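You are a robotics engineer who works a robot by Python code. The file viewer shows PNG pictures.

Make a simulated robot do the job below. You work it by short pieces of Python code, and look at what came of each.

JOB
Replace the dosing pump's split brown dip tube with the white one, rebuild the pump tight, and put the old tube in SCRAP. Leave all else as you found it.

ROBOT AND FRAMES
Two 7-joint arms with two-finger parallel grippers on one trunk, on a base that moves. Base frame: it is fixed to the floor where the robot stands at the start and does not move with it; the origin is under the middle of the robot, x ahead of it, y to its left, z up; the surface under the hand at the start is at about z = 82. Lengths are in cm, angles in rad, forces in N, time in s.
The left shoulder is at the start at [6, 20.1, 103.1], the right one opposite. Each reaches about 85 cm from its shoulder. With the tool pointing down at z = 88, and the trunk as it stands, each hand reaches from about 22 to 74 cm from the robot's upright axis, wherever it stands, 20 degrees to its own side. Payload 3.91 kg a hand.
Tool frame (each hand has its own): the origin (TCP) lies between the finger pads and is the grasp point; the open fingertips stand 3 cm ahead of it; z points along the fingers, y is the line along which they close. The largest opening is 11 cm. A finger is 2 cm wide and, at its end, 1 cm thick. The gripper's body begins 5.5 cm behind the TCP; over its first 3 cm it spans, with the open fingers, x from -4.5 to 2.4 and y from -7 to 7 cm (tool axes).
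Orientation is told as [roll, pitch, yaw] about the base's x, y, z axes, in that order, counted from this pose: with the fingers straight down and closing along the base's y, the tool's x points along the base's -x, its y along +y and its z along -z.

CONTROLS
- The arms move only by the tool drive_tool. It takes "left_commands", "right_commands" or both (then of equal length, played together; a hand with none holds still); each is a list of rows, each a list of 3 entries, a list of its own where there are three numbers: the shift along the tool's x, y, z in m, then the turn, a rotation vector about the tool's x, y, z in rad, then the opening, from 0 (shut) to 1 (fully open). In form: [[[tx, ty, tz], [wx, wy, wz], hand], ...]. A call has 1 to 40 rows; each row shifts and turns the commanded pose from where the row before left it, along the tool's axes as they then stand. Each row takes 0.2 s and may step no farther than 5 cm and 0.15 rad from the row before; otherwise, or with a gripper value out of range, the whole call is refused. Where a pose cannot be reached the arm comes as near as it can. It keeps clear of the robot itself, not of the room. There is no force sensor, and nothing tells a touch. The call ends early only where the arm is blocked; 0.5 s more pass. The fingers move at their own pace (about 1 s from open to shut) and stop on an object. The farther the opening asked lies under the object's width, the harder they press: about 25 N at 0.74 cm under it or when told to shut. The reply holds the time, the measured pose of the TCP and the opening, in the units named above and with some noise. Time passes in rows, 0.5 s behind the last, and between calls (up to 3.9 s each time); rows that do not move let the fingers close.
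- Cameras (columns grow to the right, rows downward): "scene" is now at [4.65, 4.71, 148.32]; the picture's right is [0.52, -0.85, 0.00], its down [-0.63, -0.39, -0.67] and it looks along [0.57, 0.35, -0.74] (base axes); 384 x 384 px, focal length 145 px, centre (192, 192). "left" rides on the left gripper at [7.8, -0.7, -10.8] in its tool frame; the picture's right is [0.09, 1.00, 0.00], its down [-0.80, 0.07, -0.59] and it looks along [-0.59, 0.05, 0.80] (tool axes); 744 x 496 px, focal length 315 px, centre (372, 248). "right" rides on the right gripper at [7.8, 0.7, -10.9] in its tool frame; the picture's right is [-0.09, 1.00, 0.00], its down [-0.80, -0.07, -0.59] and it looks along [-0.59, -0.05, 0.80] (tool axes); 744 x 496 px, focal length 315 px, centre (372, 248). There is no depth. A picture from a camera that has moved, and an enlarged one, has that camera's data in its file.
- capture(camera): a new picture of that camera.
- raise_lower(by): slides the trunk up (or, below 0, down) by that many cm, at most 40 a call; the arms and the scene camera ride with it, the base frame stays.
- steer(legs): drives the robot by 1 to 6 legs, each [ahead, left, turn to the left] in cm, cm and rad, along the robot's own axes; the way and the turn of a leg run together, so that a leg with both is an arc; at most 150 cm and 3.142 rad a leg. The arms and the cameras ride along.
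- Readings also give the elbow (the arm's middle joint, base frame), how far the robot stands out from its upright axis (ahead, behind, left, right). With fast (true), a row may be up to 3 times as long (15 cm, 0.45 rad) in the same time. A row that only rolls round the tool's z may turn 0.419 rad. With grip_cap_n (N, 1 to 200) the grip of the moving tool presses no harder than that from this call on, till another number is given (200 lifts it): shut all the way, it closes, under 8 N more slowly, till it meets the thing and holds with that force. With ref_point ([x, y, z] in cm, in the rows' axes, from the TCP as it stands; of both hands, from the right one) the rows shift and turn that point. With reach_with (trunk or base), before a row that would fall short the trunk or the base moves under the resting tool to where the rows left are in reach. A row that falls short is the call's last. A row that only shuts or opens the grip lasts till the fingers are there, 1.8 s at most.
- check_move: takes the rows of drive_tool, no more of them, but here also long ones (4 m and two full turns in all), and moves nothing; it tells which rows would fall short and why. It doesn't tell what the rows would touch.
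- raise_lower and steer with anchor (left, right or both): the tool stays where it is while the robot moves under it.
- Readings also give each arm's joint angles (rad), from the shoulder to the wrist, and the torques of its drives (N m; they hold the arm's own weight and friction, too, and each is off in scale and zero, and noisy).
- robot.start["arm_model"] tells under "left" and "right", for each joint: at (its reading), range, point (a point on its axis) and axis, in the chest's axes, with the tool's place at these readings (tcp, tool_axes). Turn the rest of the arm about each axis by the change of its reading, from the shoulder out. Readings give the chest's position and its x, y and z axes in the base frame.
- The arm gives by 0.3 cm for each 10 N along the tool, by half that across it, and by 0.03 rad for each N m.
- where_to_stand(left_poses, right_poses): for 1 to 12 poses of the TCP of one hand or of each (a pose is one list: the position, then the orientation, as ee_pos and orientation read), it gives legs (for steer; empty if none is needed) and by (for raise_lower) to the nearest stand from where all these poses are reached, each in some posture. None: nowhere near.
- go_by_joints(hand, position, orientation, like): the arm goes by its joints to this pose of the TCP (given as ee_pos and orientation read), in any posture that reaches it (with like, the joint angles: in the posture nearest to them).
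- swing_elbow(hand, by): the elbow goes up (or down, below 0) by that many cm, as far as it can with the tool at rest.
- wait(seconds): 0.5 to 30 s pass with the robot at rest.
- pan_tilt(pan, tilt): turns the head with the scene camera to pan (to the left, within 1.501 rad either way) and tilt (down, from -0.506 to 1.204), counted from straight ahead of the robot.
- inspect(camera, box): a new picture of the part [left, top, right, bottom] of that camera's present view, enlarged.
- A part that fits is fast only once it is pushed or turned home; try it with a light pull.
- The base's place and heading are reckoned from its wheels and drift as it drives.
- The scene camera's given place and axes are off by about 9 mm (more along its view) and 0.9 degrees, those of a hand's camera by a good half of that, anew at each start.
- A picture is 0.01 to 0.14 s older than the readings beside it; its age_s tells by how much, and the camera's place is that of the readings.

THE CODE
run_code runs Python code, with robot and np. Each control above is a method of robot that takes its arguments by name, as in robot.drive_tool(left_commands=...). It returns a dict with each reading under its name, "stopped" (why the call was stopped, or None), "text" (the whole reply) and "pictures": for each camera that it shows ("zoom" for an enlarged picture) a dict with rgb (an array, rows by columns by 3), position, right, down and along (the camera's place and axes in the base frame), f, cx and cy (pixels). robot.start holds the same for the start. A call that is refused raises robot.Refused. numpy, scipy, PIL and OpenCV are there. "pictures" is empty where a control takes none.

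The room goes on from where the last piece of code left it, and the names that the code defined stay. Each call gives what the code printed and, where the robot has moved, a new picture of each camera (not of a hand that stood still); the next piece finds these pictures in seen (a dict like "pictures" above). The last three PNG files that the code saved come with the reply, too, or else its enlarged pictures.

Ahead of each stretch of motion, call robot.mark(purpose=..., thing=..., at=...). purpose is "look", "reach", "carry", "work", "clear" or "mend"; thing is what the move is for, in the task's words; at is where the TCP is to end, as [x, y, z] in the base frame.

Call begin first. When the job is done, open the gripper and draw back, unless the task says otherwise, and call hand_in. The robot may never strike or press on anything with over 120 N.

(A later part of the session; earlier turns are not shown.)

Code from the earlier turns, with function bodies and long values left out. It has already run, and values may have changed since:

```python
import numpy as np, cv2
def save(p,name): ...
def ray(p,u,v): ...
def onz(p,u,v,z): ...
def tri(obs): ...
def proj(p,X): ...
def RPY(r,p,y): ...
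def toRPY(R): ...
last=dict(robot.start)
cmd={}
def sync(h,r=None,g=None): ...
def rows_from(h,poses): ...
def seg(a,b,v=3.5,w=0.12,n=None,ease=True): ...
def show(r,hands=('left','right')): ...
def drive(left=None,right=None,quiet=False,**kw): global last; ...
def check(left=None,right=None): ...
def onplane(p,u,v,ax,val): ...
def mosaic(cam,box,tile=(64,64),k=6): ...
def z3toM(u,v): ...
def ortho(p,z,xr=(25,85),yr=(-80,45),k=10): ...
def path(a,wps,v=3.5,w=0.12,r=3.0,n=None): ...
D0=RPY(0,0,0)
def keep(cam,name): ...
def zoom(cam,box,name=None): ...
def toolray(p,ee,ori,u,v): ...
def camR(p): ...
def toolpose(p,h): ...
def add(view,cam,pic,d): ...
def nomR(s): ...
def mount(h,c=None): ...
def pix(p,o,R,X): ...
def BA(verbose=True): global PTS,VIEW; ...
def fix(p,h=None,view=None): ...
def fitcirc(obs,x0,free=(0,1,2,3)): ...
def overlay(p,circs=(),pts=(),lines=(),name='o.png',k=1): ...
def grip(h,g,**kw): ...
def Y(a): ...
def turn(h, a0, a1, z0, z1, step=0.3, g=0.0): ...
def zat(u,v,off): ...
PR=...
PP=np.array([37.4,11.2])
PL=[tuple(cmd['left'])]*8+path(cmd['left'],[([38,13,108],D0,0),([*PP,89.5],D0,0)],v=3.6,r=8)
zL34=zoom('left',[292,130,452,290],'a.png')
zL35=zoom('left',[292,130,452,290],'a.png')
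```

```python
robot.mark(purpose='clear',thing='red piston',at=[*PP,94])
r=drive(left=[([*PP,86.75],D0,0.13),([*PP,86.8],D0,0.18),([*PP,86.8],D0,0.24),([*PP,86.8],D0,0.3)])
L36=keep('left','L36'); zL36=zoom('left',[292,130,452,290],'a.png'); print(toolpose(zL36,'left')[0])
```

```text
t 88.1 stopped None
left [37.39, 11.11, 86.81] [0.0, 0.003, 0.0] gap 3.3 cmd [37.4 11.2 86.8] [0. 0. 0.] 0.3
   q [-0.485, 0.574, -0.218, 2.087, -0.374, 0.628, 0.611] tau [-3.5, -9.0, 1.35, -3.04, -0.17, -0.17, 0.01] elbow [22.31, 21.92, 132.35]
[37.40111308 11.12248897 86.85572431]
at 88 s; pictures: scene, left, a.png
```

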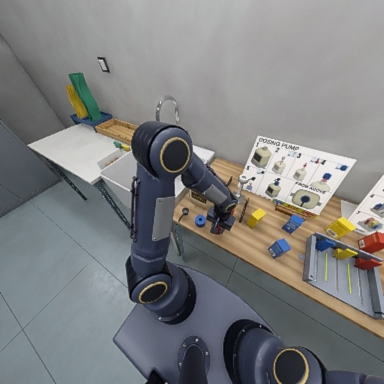

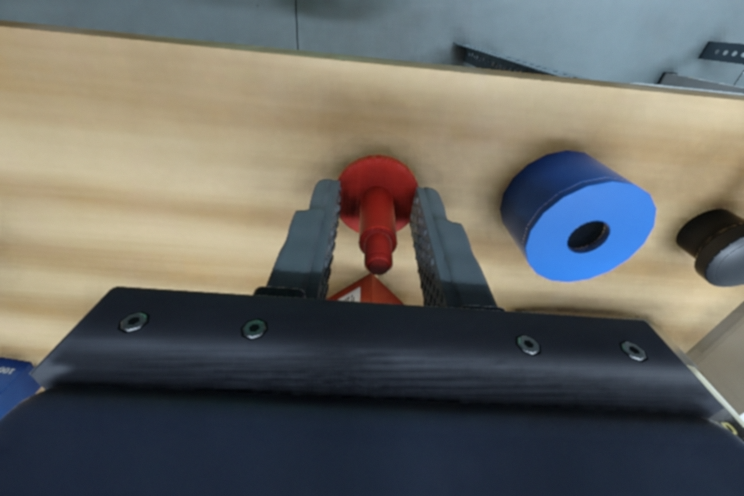

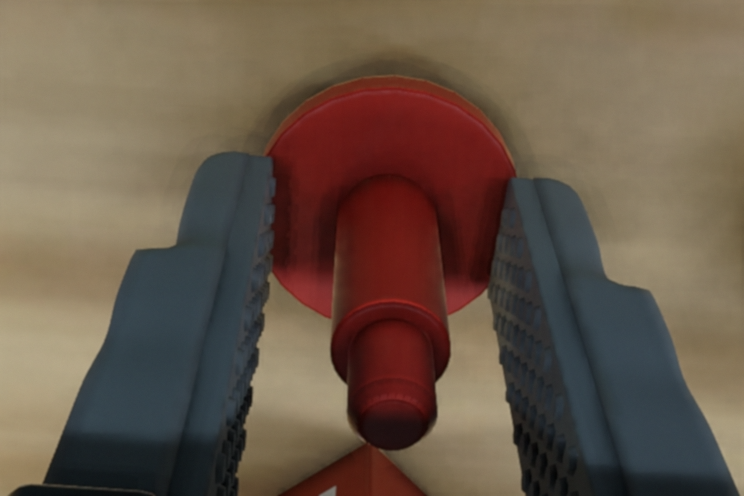

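```python
print(last['chest position'],last['chest axes'])
c0=np.array(last['chest position'])
r=robot.raise_lower(by=8); last=r
dz=np.array(r['chest position'])-c0; print(dz,r['trunk travel left (down, up)'])
for h in cmd: cmd[h][0]=cmd[h][0]+[0,0,8.0]
show(r)
L37=keep('left','L37'); zL37=zoom('left',[292,90,452,250],'a.png'); print(toolpose(zL37,'left')[0])
WP=np.array([62.05,10.35])
P=path(cmd['left'],[([38.5,11.2,103],D0,0.4),([*WP,107],D0,0.56),([*WP,105],D0,0.56)],v=3.8,r=5)
c=check(left=P+seg(P[-1],([*WP,100.4],D0,0.5))+seg(([*WP,100.4],D0,0.5),([*WP,116],D0,0.5)))
```

```text
[0.2, -0.01, 103.13] [[1.0, 0.0, -0.0016], [0.0, 1.0, 0.001], [0.0016, -0.001, 1.0]]
[-0.08 -0.1   7.89] [-55.5, 3.5]
t 89.6 stopped None
left [37.43, 11.27, 94.76] [0.002, 0.003, 0.0] gap 3.3 cmd [37.4 11.2 94.8] [0. 0. 0.] 0.3
   q [-0.485, 0.576, -0.22, 2.089, -0.374, 0.625, 0.613] tau [-3.96, -9.64, 1.66, -3.03, 0.0, 0.05, -0.04] elbow [22.16, 21.76, 140.62]
right [45.63, -59.69, 107.67] [0.001, -0.699, -0.301] gap 3.82 cmd [ 46.  -59.5 108. ] [-0.  -0.7 -0.3] 0.0
   q [0.347, 0.333, -0.623, 1.56, 0.749, 0.557, -1.18] tau [-2.72, -12.82, 0.28, -4.05, 0.26, -0.26, 0.05] elbow [16.54, -34.59, 139.75]
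[37.29066708 11.18136649 94.75217768]
every row is in reach
at 90 s; pictures: scene, right, left, a.png
```

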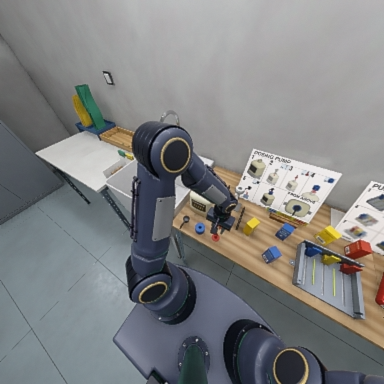

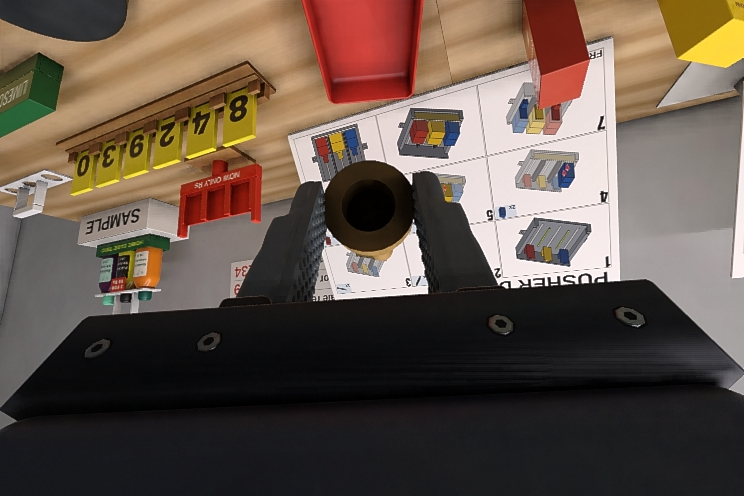

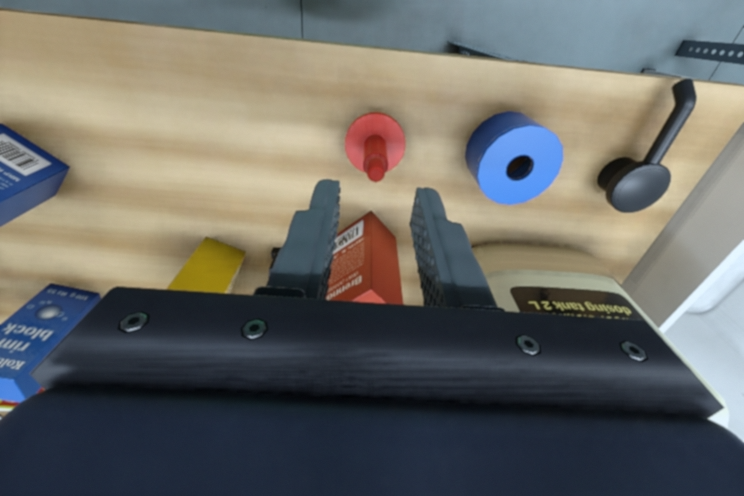

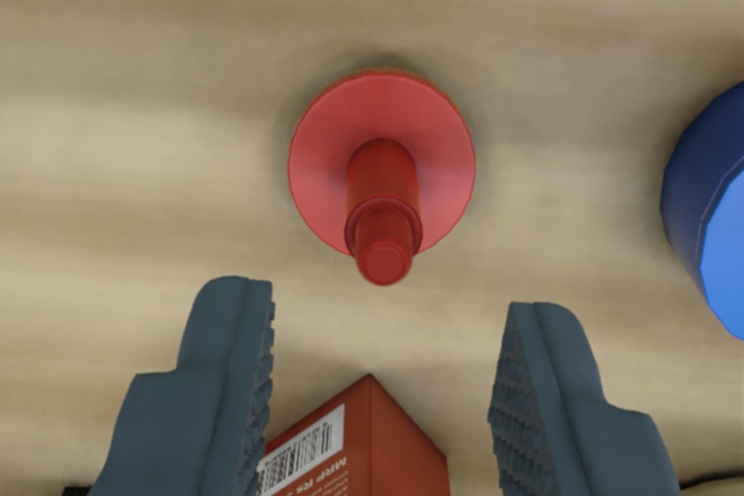

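```python
robot.mark(purpose='reach',thing='white dip tube',at=[*WP,100.4])
r=drive(left=P)
L38=keep('left','L38'); zL38=zoom('left',[292,90,452,250],'a.png'); print(toolpose(zL38,'left')[0])
overlay(fix(zL38),[(61.96,10.26,98.56,2.06),(61.96,10.26,97.2,2.06)],name='a.png')
zs1=zoom('scene',[222,172,262,222],'b.png')
```

```text
t 93.1 stopped None
left [62.08, 10.25, 105.01] [0.0, 0.005, 0.0] gap 6.2 cmd [ 62.05  10.35 105.  ] [0. 0. 0.] 0.56
   q [-0.311, 0.963, -0.145, 0.902, -0.225, 1.365, 0.276] tau [-6.29, -16.45, 1.47, -5.99, -0.13, 0.03, -0.02] elbow [32.26, 18.84, 132.08]
[ 62.02477568  10.39971777 105.00503291]
at 93 s; pictures: scene, left, a.png, b.png
```

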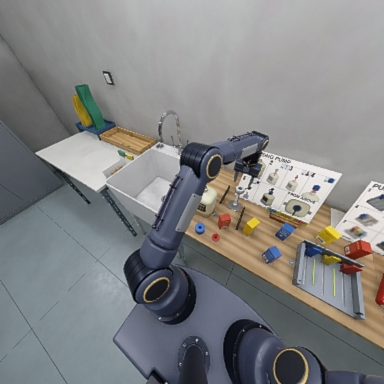

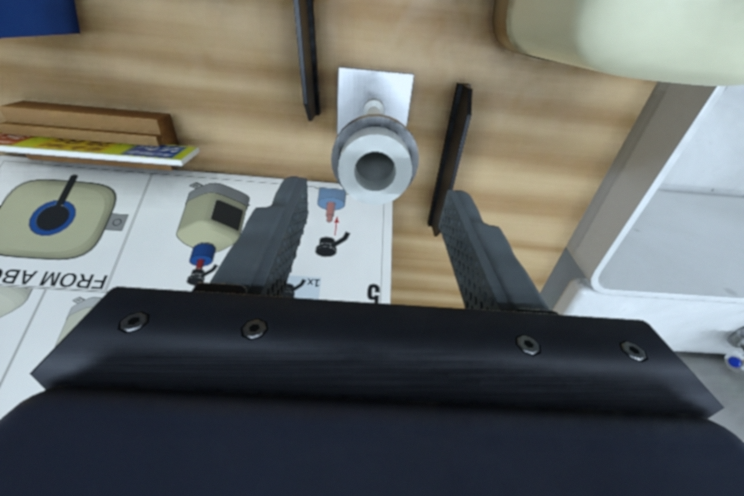

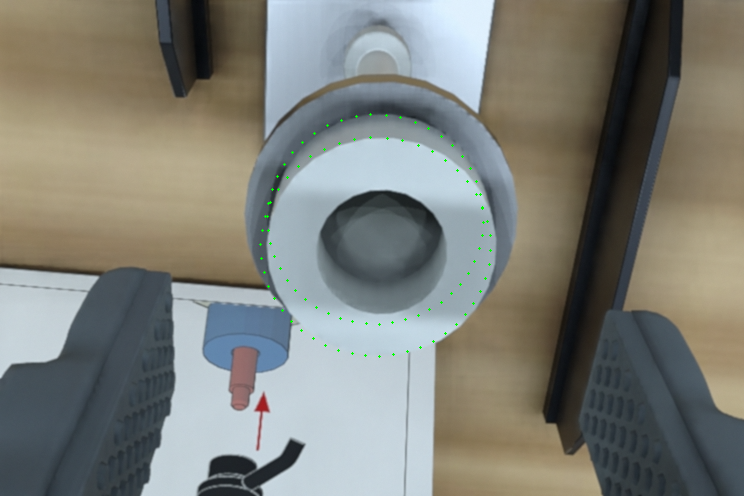

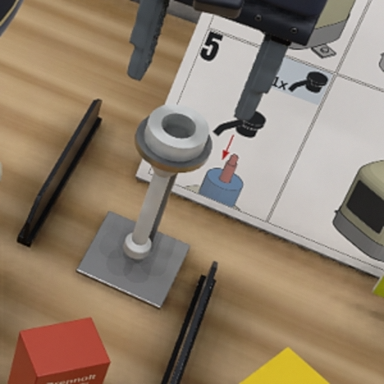

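```python
WP=np.array([61.98,10.33])
r=drive(left=path(cmd['left'],[([*WP,100.42],D0,0.52)],v=2.0)+[([*WP,100.42],D0,0.0)])
L39=keep('left','L39'); zL39=zoom('left',[292,80,452,260],'a.png'); print(toolpose(zL39,'left')[0])
robot.mark(purpose='carry',thing='white dip tube',at=[51,26.3,104.05])
r=drive(left=[([*WP,100.42+d],D0,0.0) for d in (0.4,1.2,2.5,4.2,6)])
L40=keep('left','L40'); zL40=zoom('left',[292,80,452,260],'b.png'); print(toolpose(zL40,'left')[0])
zs1=zoom('scene',[222,172,262,222],'c.png')
```

```text
t 95.0 stopped None
left [61.95, 10.19, 100.3] [0.0, 0.007, 0.0] gap 3.98 cmd [ 61.98  10.33 100.42] [0. 0. 0.] 0.0
   q [-0.29, 1.004, -0.148, 0.977, -0.229, 1.248, 0.284] tau [-6.4, -16.99, 1.41, -5.88, -0.08, -0.01, -0.08] elbow [33.29, 18.91, 131.08]
[ 61.92629659  10.30581568 100.27675598]
t 96.5 stopped None
left [61.86, 10.29, 106.37] [0.0, 0.005, -0.005] gap 3.98 cmd [ 61.98  10.33 106.42] [0. 0. 0.] 0.0
   q [-0.316, 0.953, -0.145, 0.878, -0.223, 1.403, 0.272] tau [-5.83, -16.5, 1.43, -6.05, -0.07, -0.13, -0.04] elbow [32.61, 18.86, 132.35]
[ 61.98244557  10.32217085 106.46064783]
at 96 s; pictures: scene, left, a.png, b.png, c.png
```

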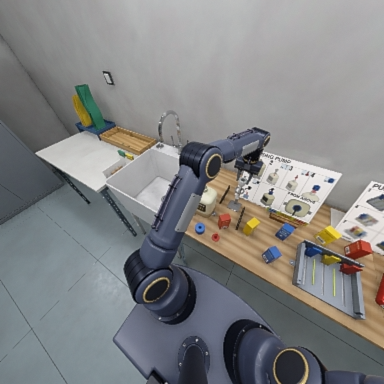

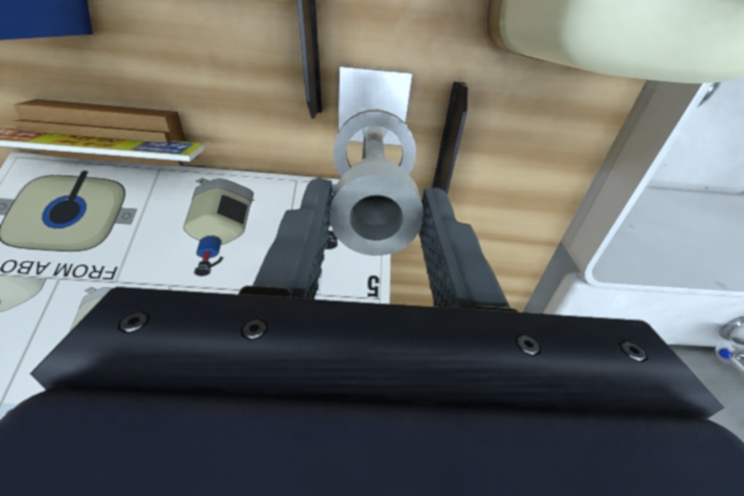

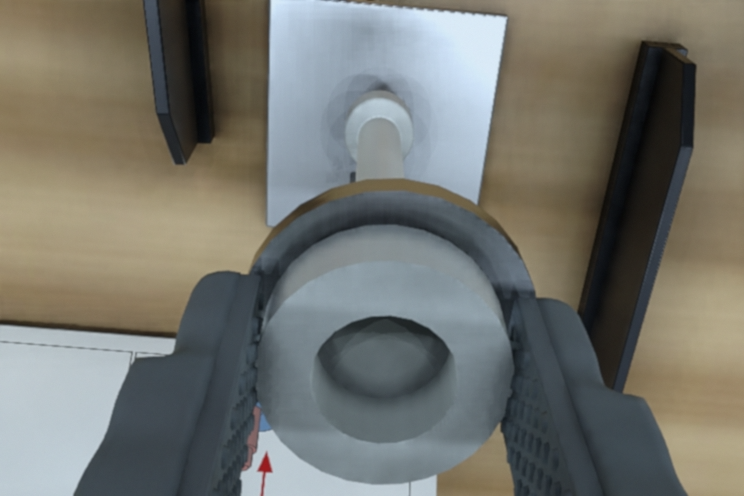

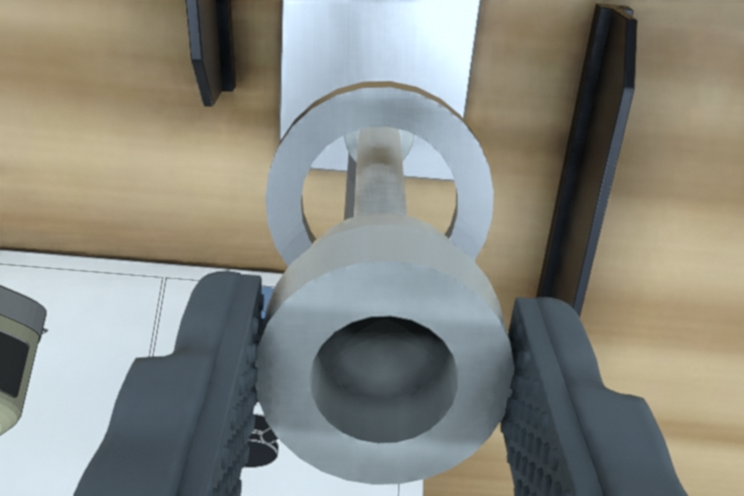

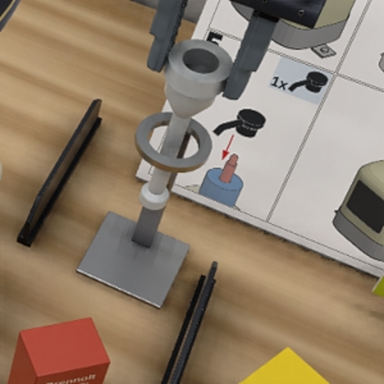

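```python
AX=np.array([51.0,26.33])
P=path(cmd['left'],[([*WP,118],D0,0),([57,17.5,119.5],D0,0),([*AX,119.3],D0,0)],v=3.2,r=2.8)
r=drive(left=P)
L41=keep('left','L41'); zL41=zoom('left',[322,60,432,160],'a.png'); print(toolpose(zL41,'left')[0])
zs1=zoom('scene',[176,140,246,210],'b.png')
```

```text
t 99.4 stopped None
left [50.98, 26.27, 119.26] [-0.002, 0.003, -0.003] gap 3.98 cmd [ 51.    26.33 119.3 ] [0. 0. 0.] 0.0
   q [-0.213, 0.428, -0.194, 1.201, -0.269, 1.538, 0.047] tau [-4.68, -10.19, 1.96, -6.34, -0.17, 0.01, -0.07] elbow [19.8, 27.82, 140.97]
[ 51.10325922  26.25481364 119.33388982]
at 99 s; pictures: scene, left, a.png, b.png
```

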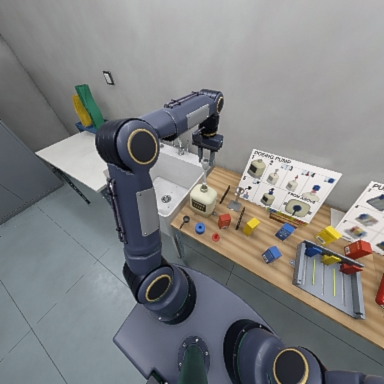

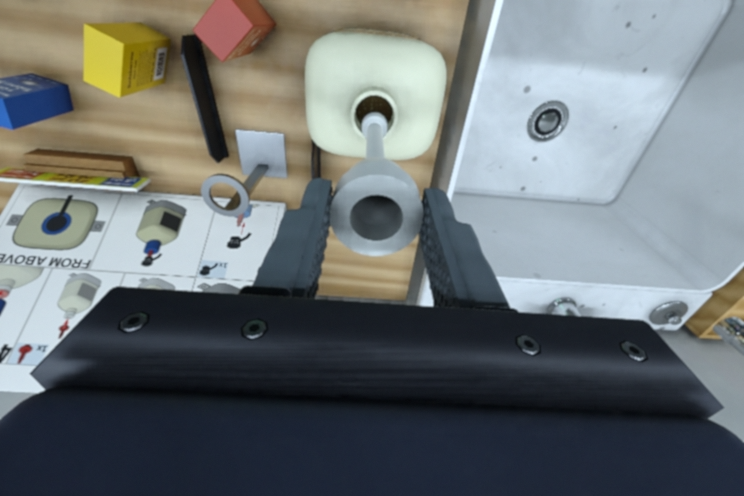

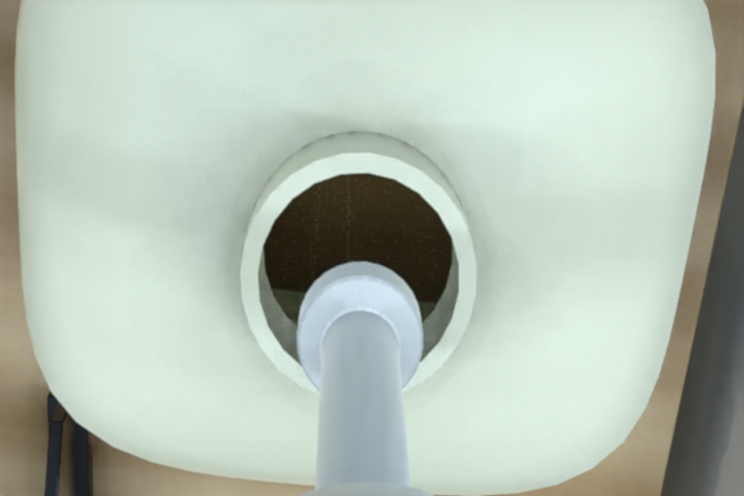

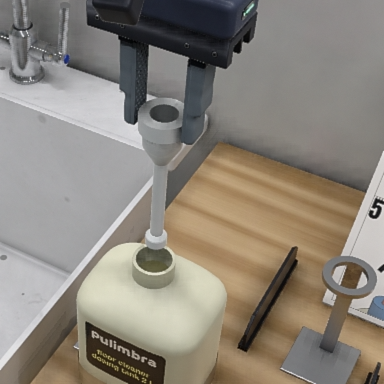

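```python
a=fix(zL41);T=toolpose(zL41,'left')[0]
print('neck',fitcirc([(a,[(240,280),(272,188),(358,152),(445,190),(477,280),(445,362),(275,365)])],[50.9,26.2,100.8,2.06],free=(0,1,3)),
 fitcirc([(a,[(259,280),(285,203),(358,173),(432,203),(458,280)])],[50.9,26.2,100.8,1.75],free=(0,1,3)))
print('foot',fitcirc([(a,[(297,335),(318,290),(360,274),(403,290),(423,340),(412,378),(310,378)])],[50.9,26.2,103.7,1.0],free=(0,1,3)))
a=fix(zL40);T=toolpose(zL40,'left')[0]
c,e=fitcirc([(a,[(256,375),(290,293),(385,260),(475,293),(514,375),(480,448),(385,484),(295,452)])],[62,10.3,104.7,2.06],free=(0,1,2));print('flange rel TCP',c[:3]-T,e)
```

```text
neck (array([ 51.02,  26.21, 100.8 ,   2.07]), np.float64(0.03)) (array([ 51.  ,  26.21, 100.8 ,   1.75]), np.float64(0.03))
foot (array([ 51.22,  26.25, 103.7 ,   1.02]), np.float64(0.01))
flange rel TCP [ 0.10755443  0.00782915 -1.74064783] 0.03
at 99 s; pictures: none, as the robot has not moved
```

```python
AX=np.array([50.86,26.3])
r=drive(left=path(cmd['left'],[([*AX,117.5],D0,0),([*AX,106.0],D0,0)],v=2.6))
L42=keep('left','L42'); zL42=zoom('left',[292,100,452,260],'a.png'); print(toolpose(zL42,'left')[0])
zs1=zoom('scene',[186,165,226,205],'b.png')
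```

```text
t 101.2 stopped None
left [50.78, 26.21, 105.96] [0.0, 0.005, -0.003] gap 3.98 cmd [ 50.86  26.3  106.  ] [0. 0. 0.] 0.0
   q [-0.136, 0.508, -0.209, 1.499, -0.272, 1.145, 0.065] tau [-3.98, -11.55, 1.7, -5.68, -0.05, -0.06, -0.08] elbow [22.5, 28.23, 139.74]
[ 50.82118178  26.26256405 105.89197438]
at 101 s; pictures: scene, left, a.png, b.png
```

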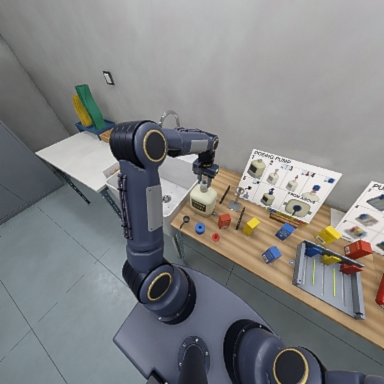

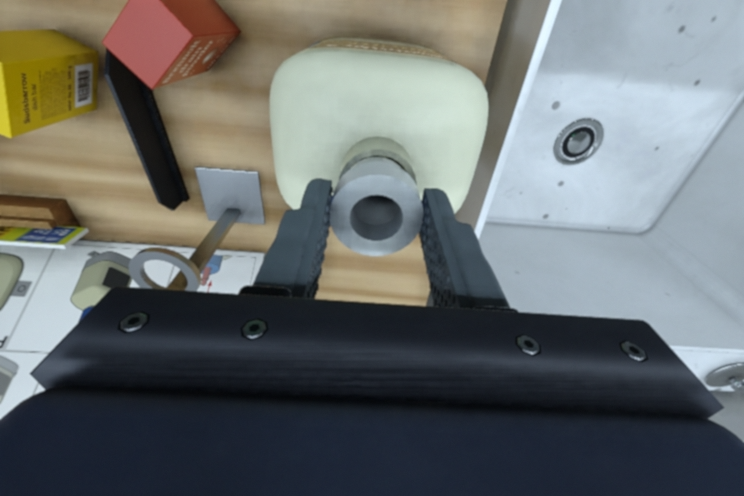

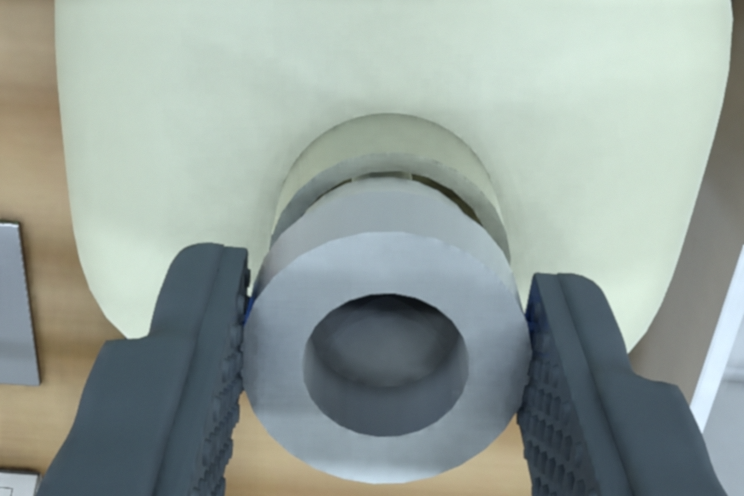

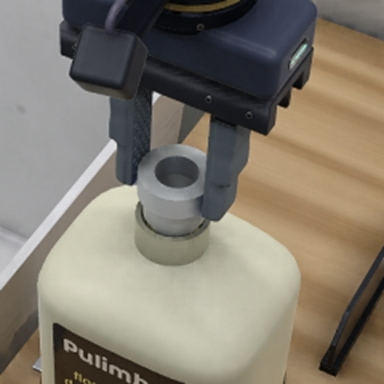

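```python
robot.mark(purpose='work',thing='white dip tube',at=[*AX,103.9])
r=drive(left=[([*AX,z],D0,0.0) for z in (105.3,104.6,104.1,103.8,103.55)])
L43=keep('left','L43'); zL43=zoom('left',[292,100,452,260],'a.png'); print(toolpose(zL43,'left')[0])
zs1=zoom('scene',[186,165,226,205],'b.png')
```

```text
t 102.3 stopped None
left [50.75, 26.26, 103.98] [0.0, 0.003, -0.003] gap 3.98 cmd [ 50.86  26.3  103.55] [0. 0. 0.] 0.0
   q [-0.12, 0.539, -0.211, 1.517, -0.272, 1.093, 0.063] tau [-2.67, -7.25, 1.17, -3.65, -0.03, -0.7, -0.08] elbow [23.18, 28.0, 139.2]
[ 50.8759516   26.27524035 104.10927742]
at 102 s; pictures: scene, left, a.png, b.png
```

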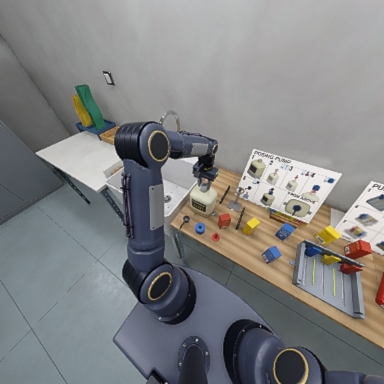

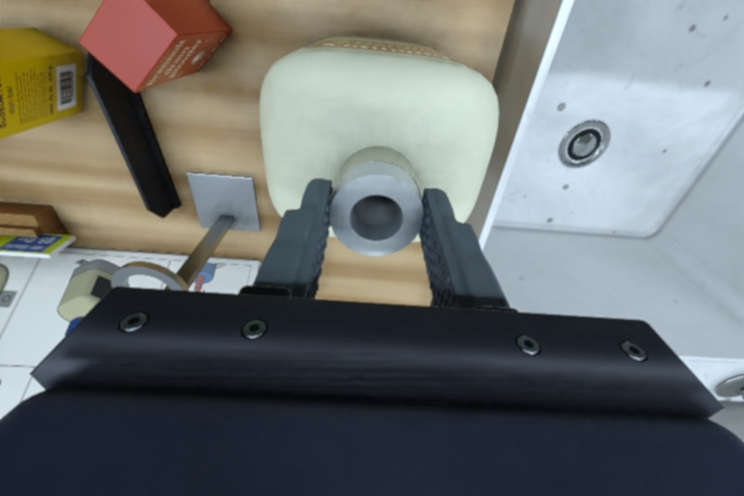

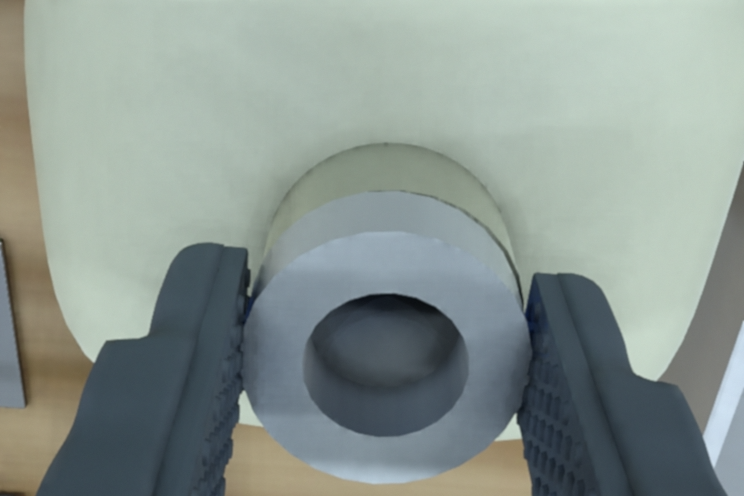

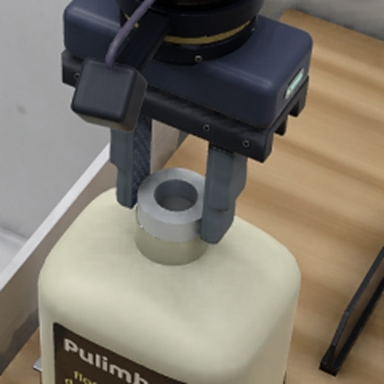

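```python
r=drive(left=[([*AX,z],D0,0.0) for z in (103.95,104.25)])
L44=keep('left','L44'); zL44=zoom('left',[292,100,452,260],'a.png'); print(toolpose(zL44,'left')[0])
zs1=zoom('scene',[186,165,226,205],'b.png')
```

```text
t 103.2 stopped None
left [50.88, 26.28, 104.23] [0.0, 0.005, -0.003] gap 3.98 cmd [ 50.86  26.3  104.25] [0. 0. 0.] 0.0
   q [-0.122, 0.534, -0.211, 1.517, -0.272, 1.098, 0.063] tau [-4.64, -12.35, 1.71, -5.18, -0.16, -0.12, -0.09] elbow [23.34, 28.37, 138.97]
[ 50.84199059  26.35680913 104.16061802]
at 103 s; pictures: scene, a.png, b.png
```

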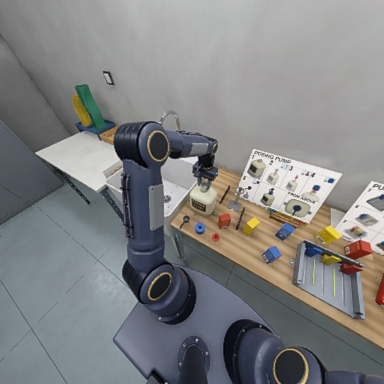

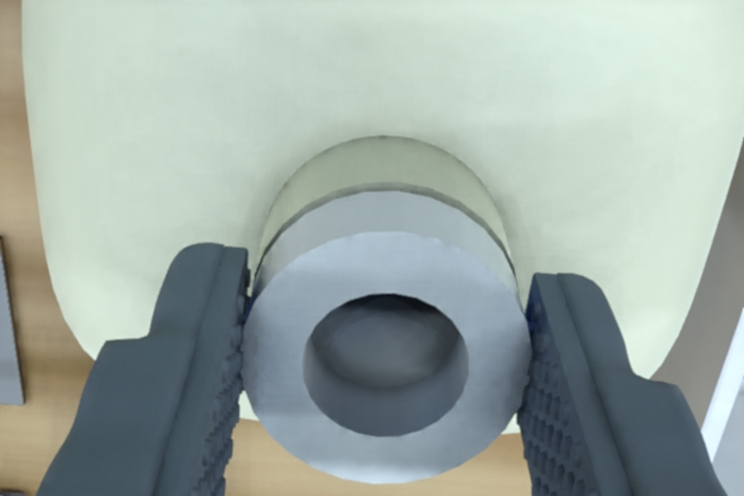

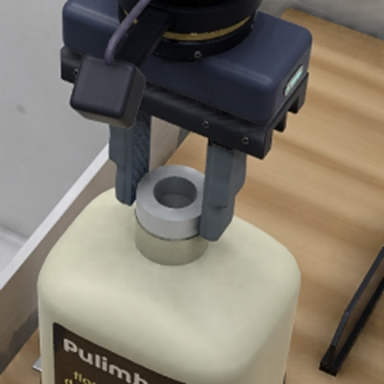

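```python
AX=np.array([50.88,26.35])
r=drive(left=[([*AX,z],D0,0.0) for z in (103.9,103.5)])
zL45=zoom('left',[292,100,452,260],'a.png'); print(toolpose(zL45,'left')[0])
robot.mark(purpose='clear',thing='white dip tube',at=[*AX,109])
r=drive(left=[([*AX,103.85],D0,0.0),([*AX,103.85],D0,0.52),([*AX,104.8],D0,0.52),([*AX,106.6],D0,0.52),([*AX,108.5],D0,0.5)])
L46=keep('left','L46'); zL46=zoom('left',[292,100,452,260],'b.png'); print(toolpose(zL46,'left')[0])
zs1=zoom('scene',[186,165,226,205],'c.png')
```

```text
t 103.8 stopped None
left [50.93, 26.41, 104.05] [0.0, 0.003, -0.003] gap 4.01 cmd [ 50.88  26.35 103.5 ] [0. 0. 0.] 0.0
   q [-0.119, 0.539, -0.211, 1.515, -0.272, 1.093, 0.061] tau [-3.03, -6.64, 1.48, -2.41, 0.13, -0.43, -0.06] elbow [23.45, 28.15, 139.01]
[ 50.90262974  26.24082203 104.11319311]
t 106.4 stopped None
left [50.9, 26.37, 108.46] [0.002, 0.006, -0.002] gap 5.52 cmd [ 50.88  26.35 108.5 ] [0. 0. 0.] 0.5
   q [-0.148, 0.483, -0.206, 1.454, -0.274, 1.216, 0.061] tau [-4.21, -11.02, 1.78, -5.81, -0.01, -0.1, -0.09] elbow [21.59, 28.31, 139.94]
[ 50.89546913  26.38642657 108.39656646]
at 106 s; pictures: scene, left, a.png, b.png, c.png
```

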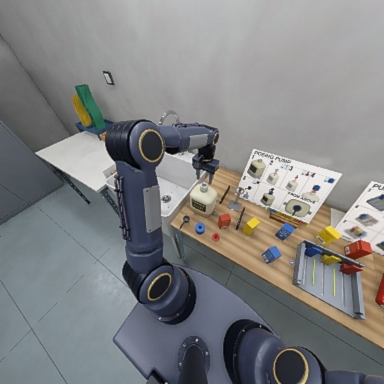

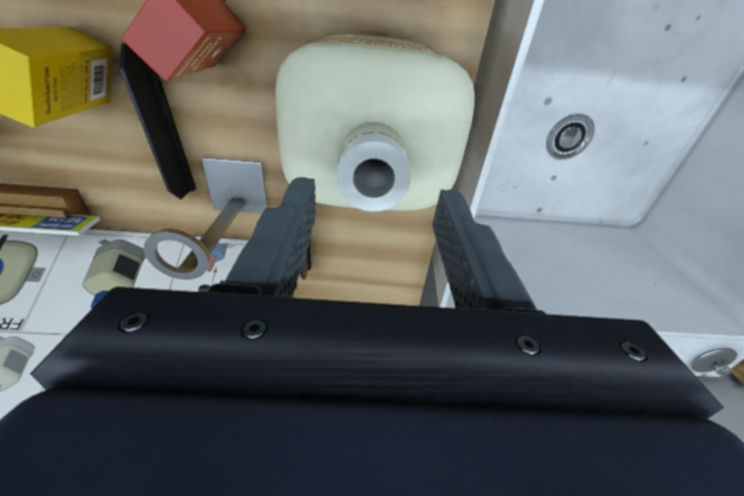

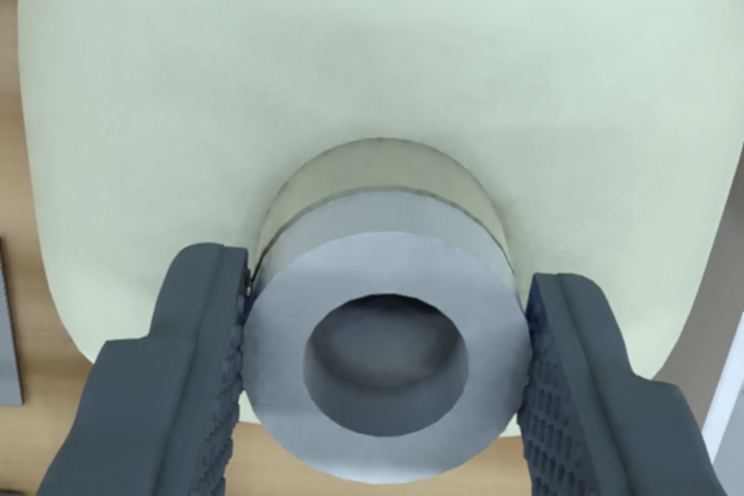

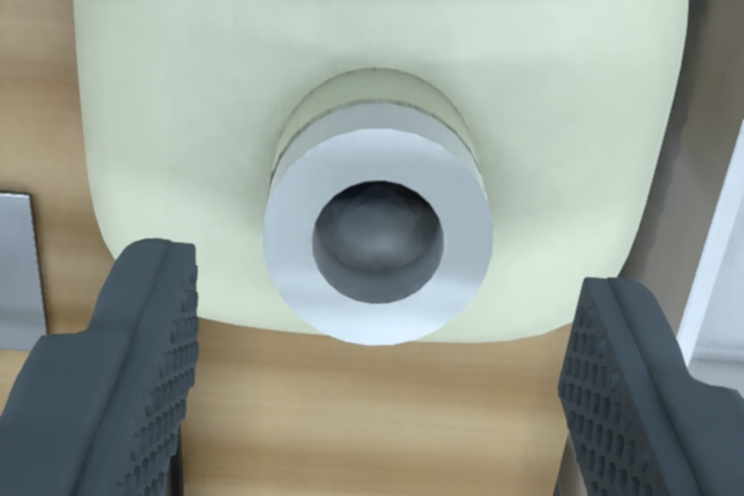

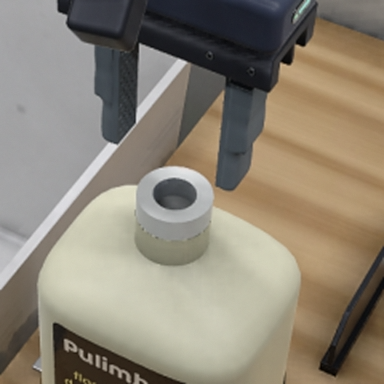

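```python
a=fix(zL46)
print('white',fitcirc([(a,[(263,232),(295,157),(378,128),(460,158),(493,232),(462,311),(378,345),(296,312)])],[50.9,26.2,102.2,2.06],free=(0,1,2)))
print('hole',fitcirc([(a,[(312,240),(378,180),(444,240),(378,303)])],[50.9,26.2,102.25,1.17],free=(0,1,3)))
a=fix(zL37)
print('piston',fitcirc([(a,[(288,168),(315,98),(382,73),(450,100),(476,168),(450,233),(315,233)])],[37.4,11.2,83.4,2.06],free=(0,1,2)), onz(a,383,261,88.45))
robot.mark(purpose='reach',thing='red piston',at=[*PP,86.85])
r=drive(left=path(cmd['left'],[([38.5,12.5,106],D0,0.35),([*PP,99],D0,0.3),([*PP,92.5],D0,0.3)],v=3.6,r=5))
L47=keep('left','L47'); zL47=zoom('left',[292,110,452,270],'a.png'); print(toolpose(zL47,'left')[0])
```

```text
white (array([ 51.03,  26.32, 102.31,   2.06]), np.float64(0.04))
hole (array([ 51.07,  26.32, 102.25,   1.18]), np.float64(0.0))
piston (array([37.25, 11.22, 83.69,  2.06]), np.float64(0.03)) [37.28231451 11.18930114 88.45      ]
t 109.2 stopped None
left [37.33, 11.27, 92.57] [0.005, 0.001, 0.001] gap 3.3 cmd [37.4 11.2 92.5] [0. 0. 0.] 0.3
   q [-0.445, 0.635, -0.194, 2.1, -0.436, 0.559, 0.67] tau [-3.84, -10.17, 1.22, -2.98, -0.08, -0.02, -0.09] elbow [24.07, 21.43, 139.59]
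[37.47161267 11.21249713 92.5632251 ]
at 109 s; pictures: scene, left, a.png
```

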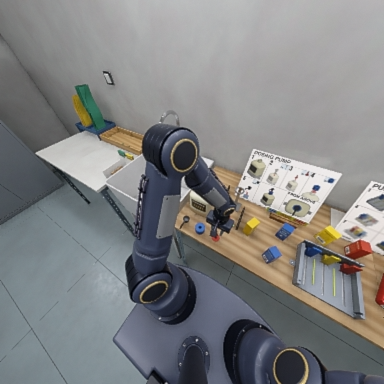

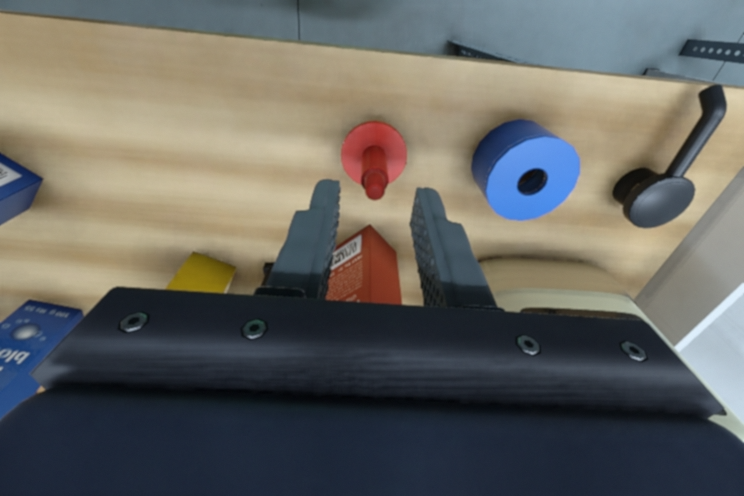

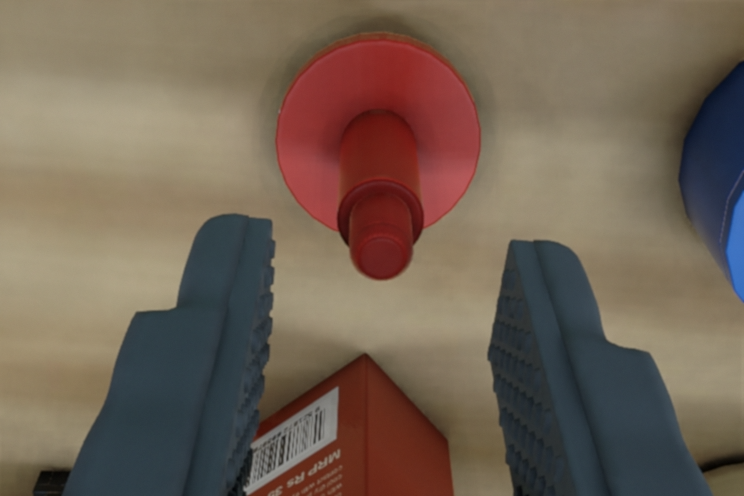

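```python
a=fix(zL47);T=toolpose(zL47,'left')[0]
c,e=fitcirc([(a,[(276,140),(305,67),(378,38),(452,68),(481,140),(452,210),(305,210)])],[37.4,11.2,83.55,2.06],free=(0,1,3));print(c,e,c[:3]-T,onz(a,381,255,88.55)-T)
PP=np.array([37.4,11.12])
r=drive(left=path(cmd['left'],[([*PP,86.75],D0,0.24)],v=2.2)+[([*PP,86.75],D0,0.0)])
L48=keep('left','L48'); zL48=zoom('left',[292,130,452,290],'a.png'); print(toolpose(zL48,'left')[0])
```

```text
[37.51 11.18 83.55  2.07] 0.02 [ 0.03838733 -0.03249713 -9.0132251 ] [-0.01507804 -0.04126167 -4.0132251 ]
t 111.5 stopped None
left [37.26, 11.16, 86.64] [0.004, 0.003, 0.001] gap 1.41 cmd [37.4  11.12 86.75] [0. 0. 0.] 0.0
   q [-0.428, 0.815, -0.241, 2.094, -0.471, 0.374, 0.703] tau [-3.99, -10.23, 1.09, -2.36, -0.12, -0.09, -0.04] elbow [28.43, 18.59, 136.18]
[37.28707599 11.17458277 86.74181838]
at 112 s; pictures: scene, left, a.png
```

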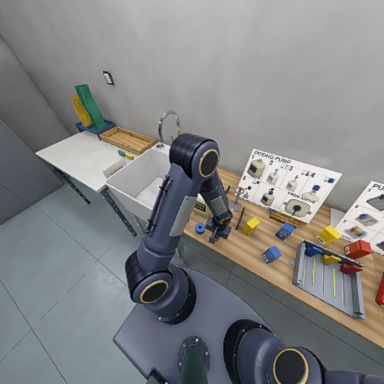

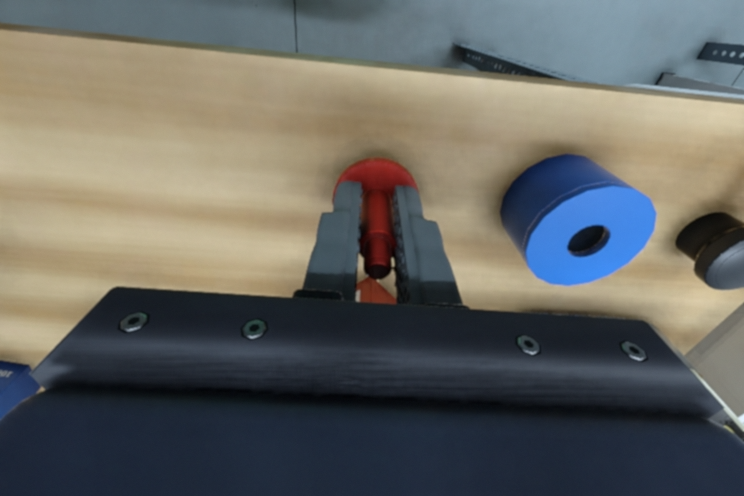

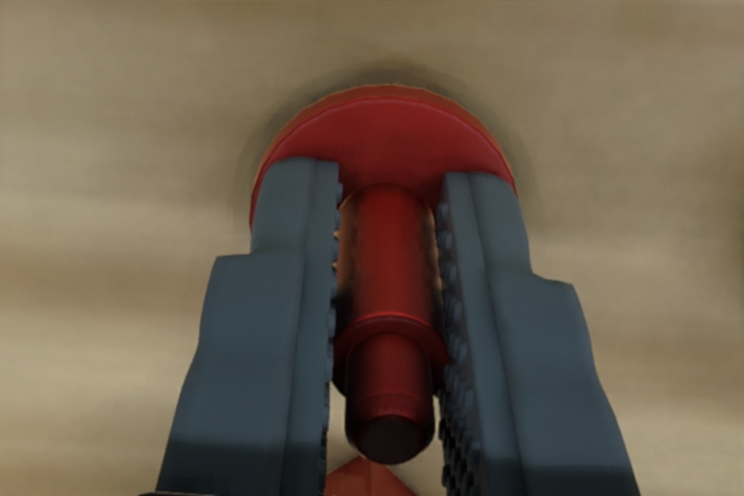

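```python
AX=np.array([50.98,26.37])
robot.mark(purpose='carry',thing='red piston',at=[*AX,105.9])
r=drive(left=path(cmd['left'],[([*PP,98],D0,0),([39.5,13.5,111],D0,0),([*AX,111],D0,0),([*AX,108.0],D0,0)],v=3.6,r=4))
L49=keep('left','L49'); zL49=zoom('left',[292,110,452,270],'a.png'); print(toolpose(zL49,'left')[0])
zs1=zoom('scene',[186,165,226,205],'b.png')
```

```text
t 115.1 stopped None
left [50.9, 26.39, 108.14] [0.001, 0.002, -0.001] gap 1.4 cmd [ 50.98  26.37 108.  ] [0. 0. 0.] 0.0
   q [-0.152, 0.489, -0.22, 1.459, -0.267, 1.201, 0.054] tau [-4.5, -11.82, 1.83, -5.36, -0.05, -0.1, -0.09] elbow [21.61, 28.15, 140.19]
[ 51.02531651  26.54840143 108.0797968 ]
at 115 s; pictures: scene, left, a.png, b.png
```

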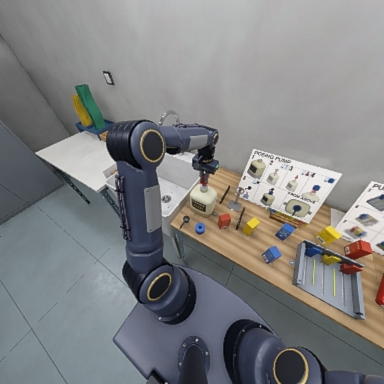

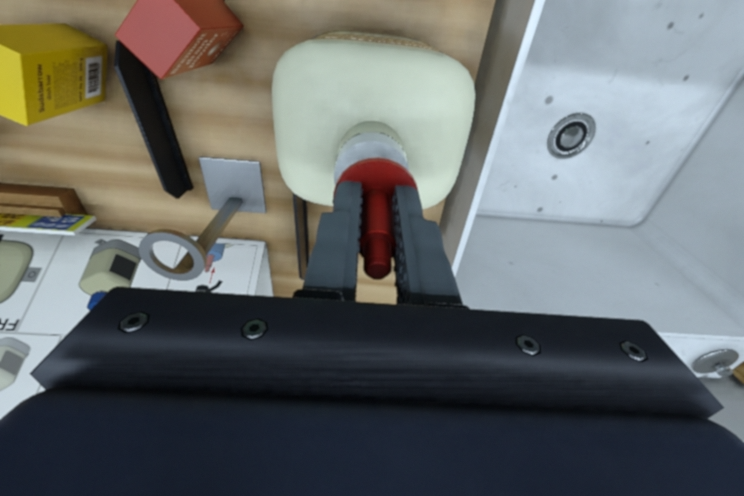

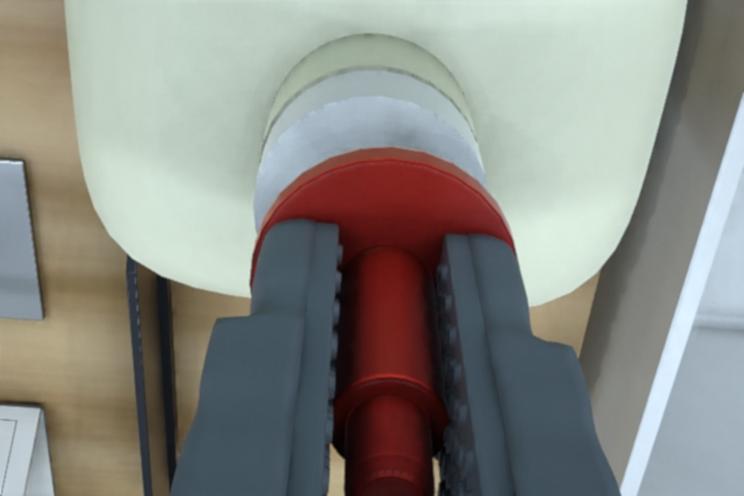

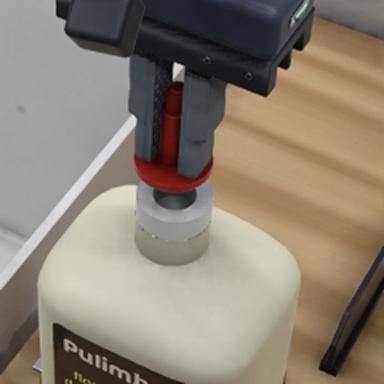

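```python
a=fix(zL49);T=toolpose(zL49,'left')[0]
w,e=fitcirc([(a,[(253,200),(262,160),(290,126),(330,103),(370,96),(420,106),(460,134),(484,175)])],[51,26.3,102.28,2.06],free=(0,1));print('white',w,e)
p_,e=fitcirc([(a,[(250,285),(262,237),(300,190),(345,165),(385,159),(440,168),(485,200),(512,245)])],[51,26.3,T[2]-3.15,2.07],free=(0,1));print('piston',p_,e,p_[:2]-w[:2])
overlay(a,[tuple(w),tuple(p_)],name='a.png')
```

```text
white [ 51.12  26.33 102.28   2.06] 0.02
piston [ 51.17  26.57 104.93   2.07] 0.04 [0.05 0.24]
at 115 s; pictures: a.png
```

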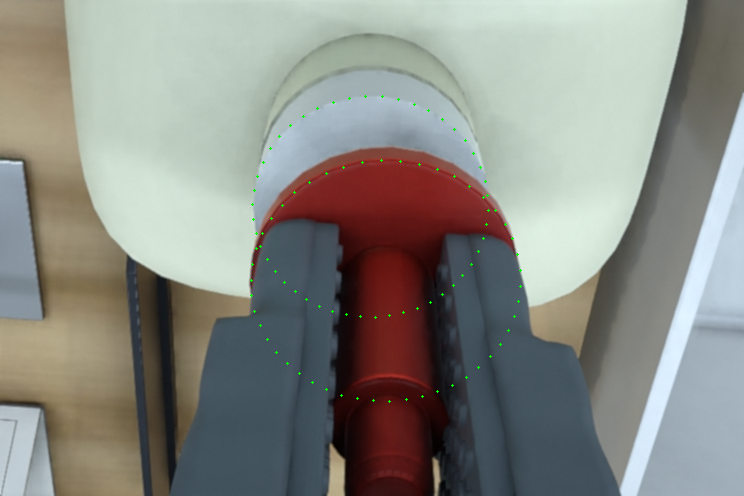

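```python
AX=np.array([50.9,26.13])
robot.mark(purpose='work',thing='red piston',at=[*AX,105.9])
r=drive(left=[([*AX,z],D0,0.0) for z in (107.7,107.2,106.7,106.25,105.85,105.45)])
L50=keep('left','L50'); zL50=zoom('left',[292,110,452,270],'a.png'); print(toolpose(zL50,'left')[0])
zs1=zoom('scene',[186,165,226,205],'b.png')
```

```text
t 116.5 stopped None
left [50.79, 26.18, 105.97] [0.001, -0.002, -0.001] gap 1.4 cmd [ 50.9   26.13 105.45] [0. 0. 0.] 0.0
   q [-0.145, 0.511, -0.22, 1.501, -0.269, 1.134, 0.065] tau [-3.31, -7.16, 1.42, -3.33, -0.09, -0.57, 0.0] elbow [22.34, 27.91, 139.59]
[ 50.74335127  26.05687588 105.79213534]
at 117 s; pictures: scene, left, a.png, b.png
```

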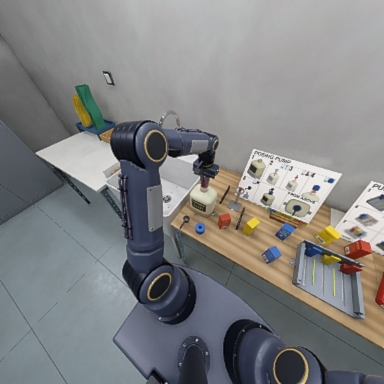

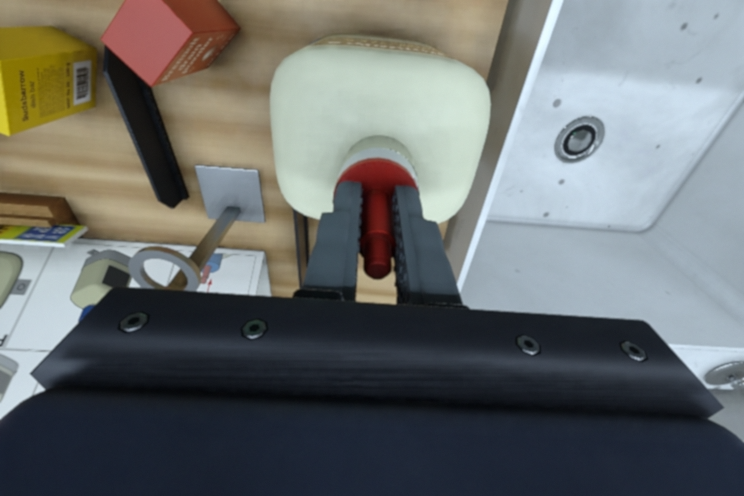

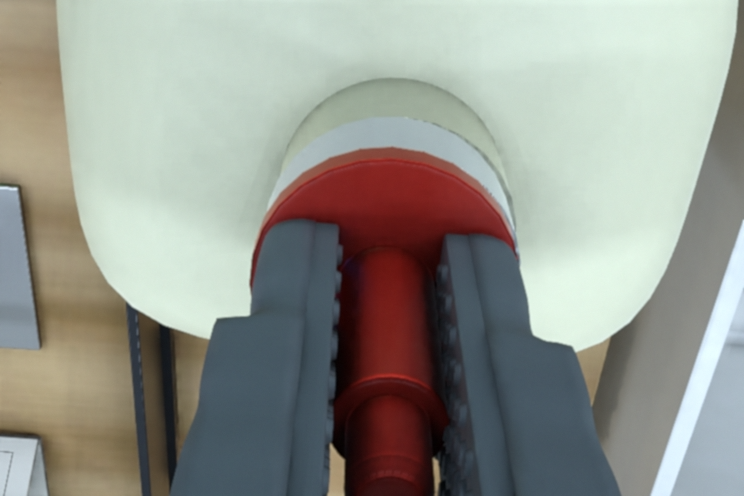

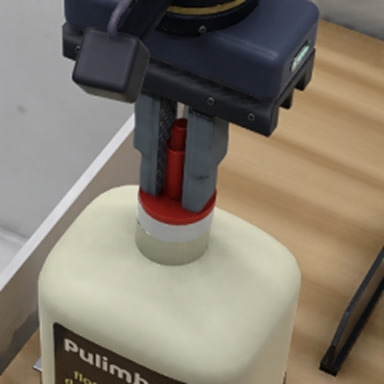

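```python
AX=np.array([50.92,26.24])
robot.mark(purpose='clear',thing='red piston',at=[*AX,112])
r=drive(left=[([*AX,105.8],D0,0.0),([*AX,105.85],D0,0.3),([*AX,107],D0,0.32),([*AX,109.3],D0,0.36),([*AX,112],D0,0.42)])
L51=keep('left','L51'); zL51=zoom('left',[292,110,452,260],'a.png'); print(toolpose(zL51,'left')[0])
zs1=zoom('scene',[186,165,226,205],'b.png')
CP=np.array([37.6,20.52])
robot.mark(purpose='reach',thing='blue collar',at=[*CP,86])
r=drive(left=path(cmd['left'],[([38,21,112],D0,0.66),([*CP,91.5],D0,0.68)],v=3.6,r=5))
L52=keep('left','L52'); zL52=zoom('left',[262,60,482,260],'c.png'); print(toolpose(zL52,'left')[0])
```

```text
t 118.4 stopped None
left [50.67, 26.29, 112.08] [0.003, 0.0, -0.001] gap 4.6 cmd [ 50.92  26.24 112.  ] [0. 0. 0.] 0.42
   q [-0.183, 0.447, -0.213, 1.393, -0.271, 1.314, 0.059] tau [-4.1, -10.47, 1.77, -5.84, -0.02, 0.06, -0.1] elbow [20.22, 27.96, 140.48]
[ 50.80631142  26.28192304 112.28417168]
t 121.1 stopped None
left [37.49, 20.47, 91.25] [0.005, 0.0, -0.002] gap 7.4 cmd [37.6  20.52 91.5 ] [0. 0. 0.] 0.68
   q [-0.222, 0.56, -0.265, 2.142, -0.463, 0.497, 0.408] tau [-4.2, -10.13, 1.06, -2.5, -0.15, -0.07, -0.01] elbow [23.49, 26.07, 139.04]
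[37.48317659 20.52232928 91.31776873]
at 121 s; pictures: scene, left, a.png, b.png, c.png
```

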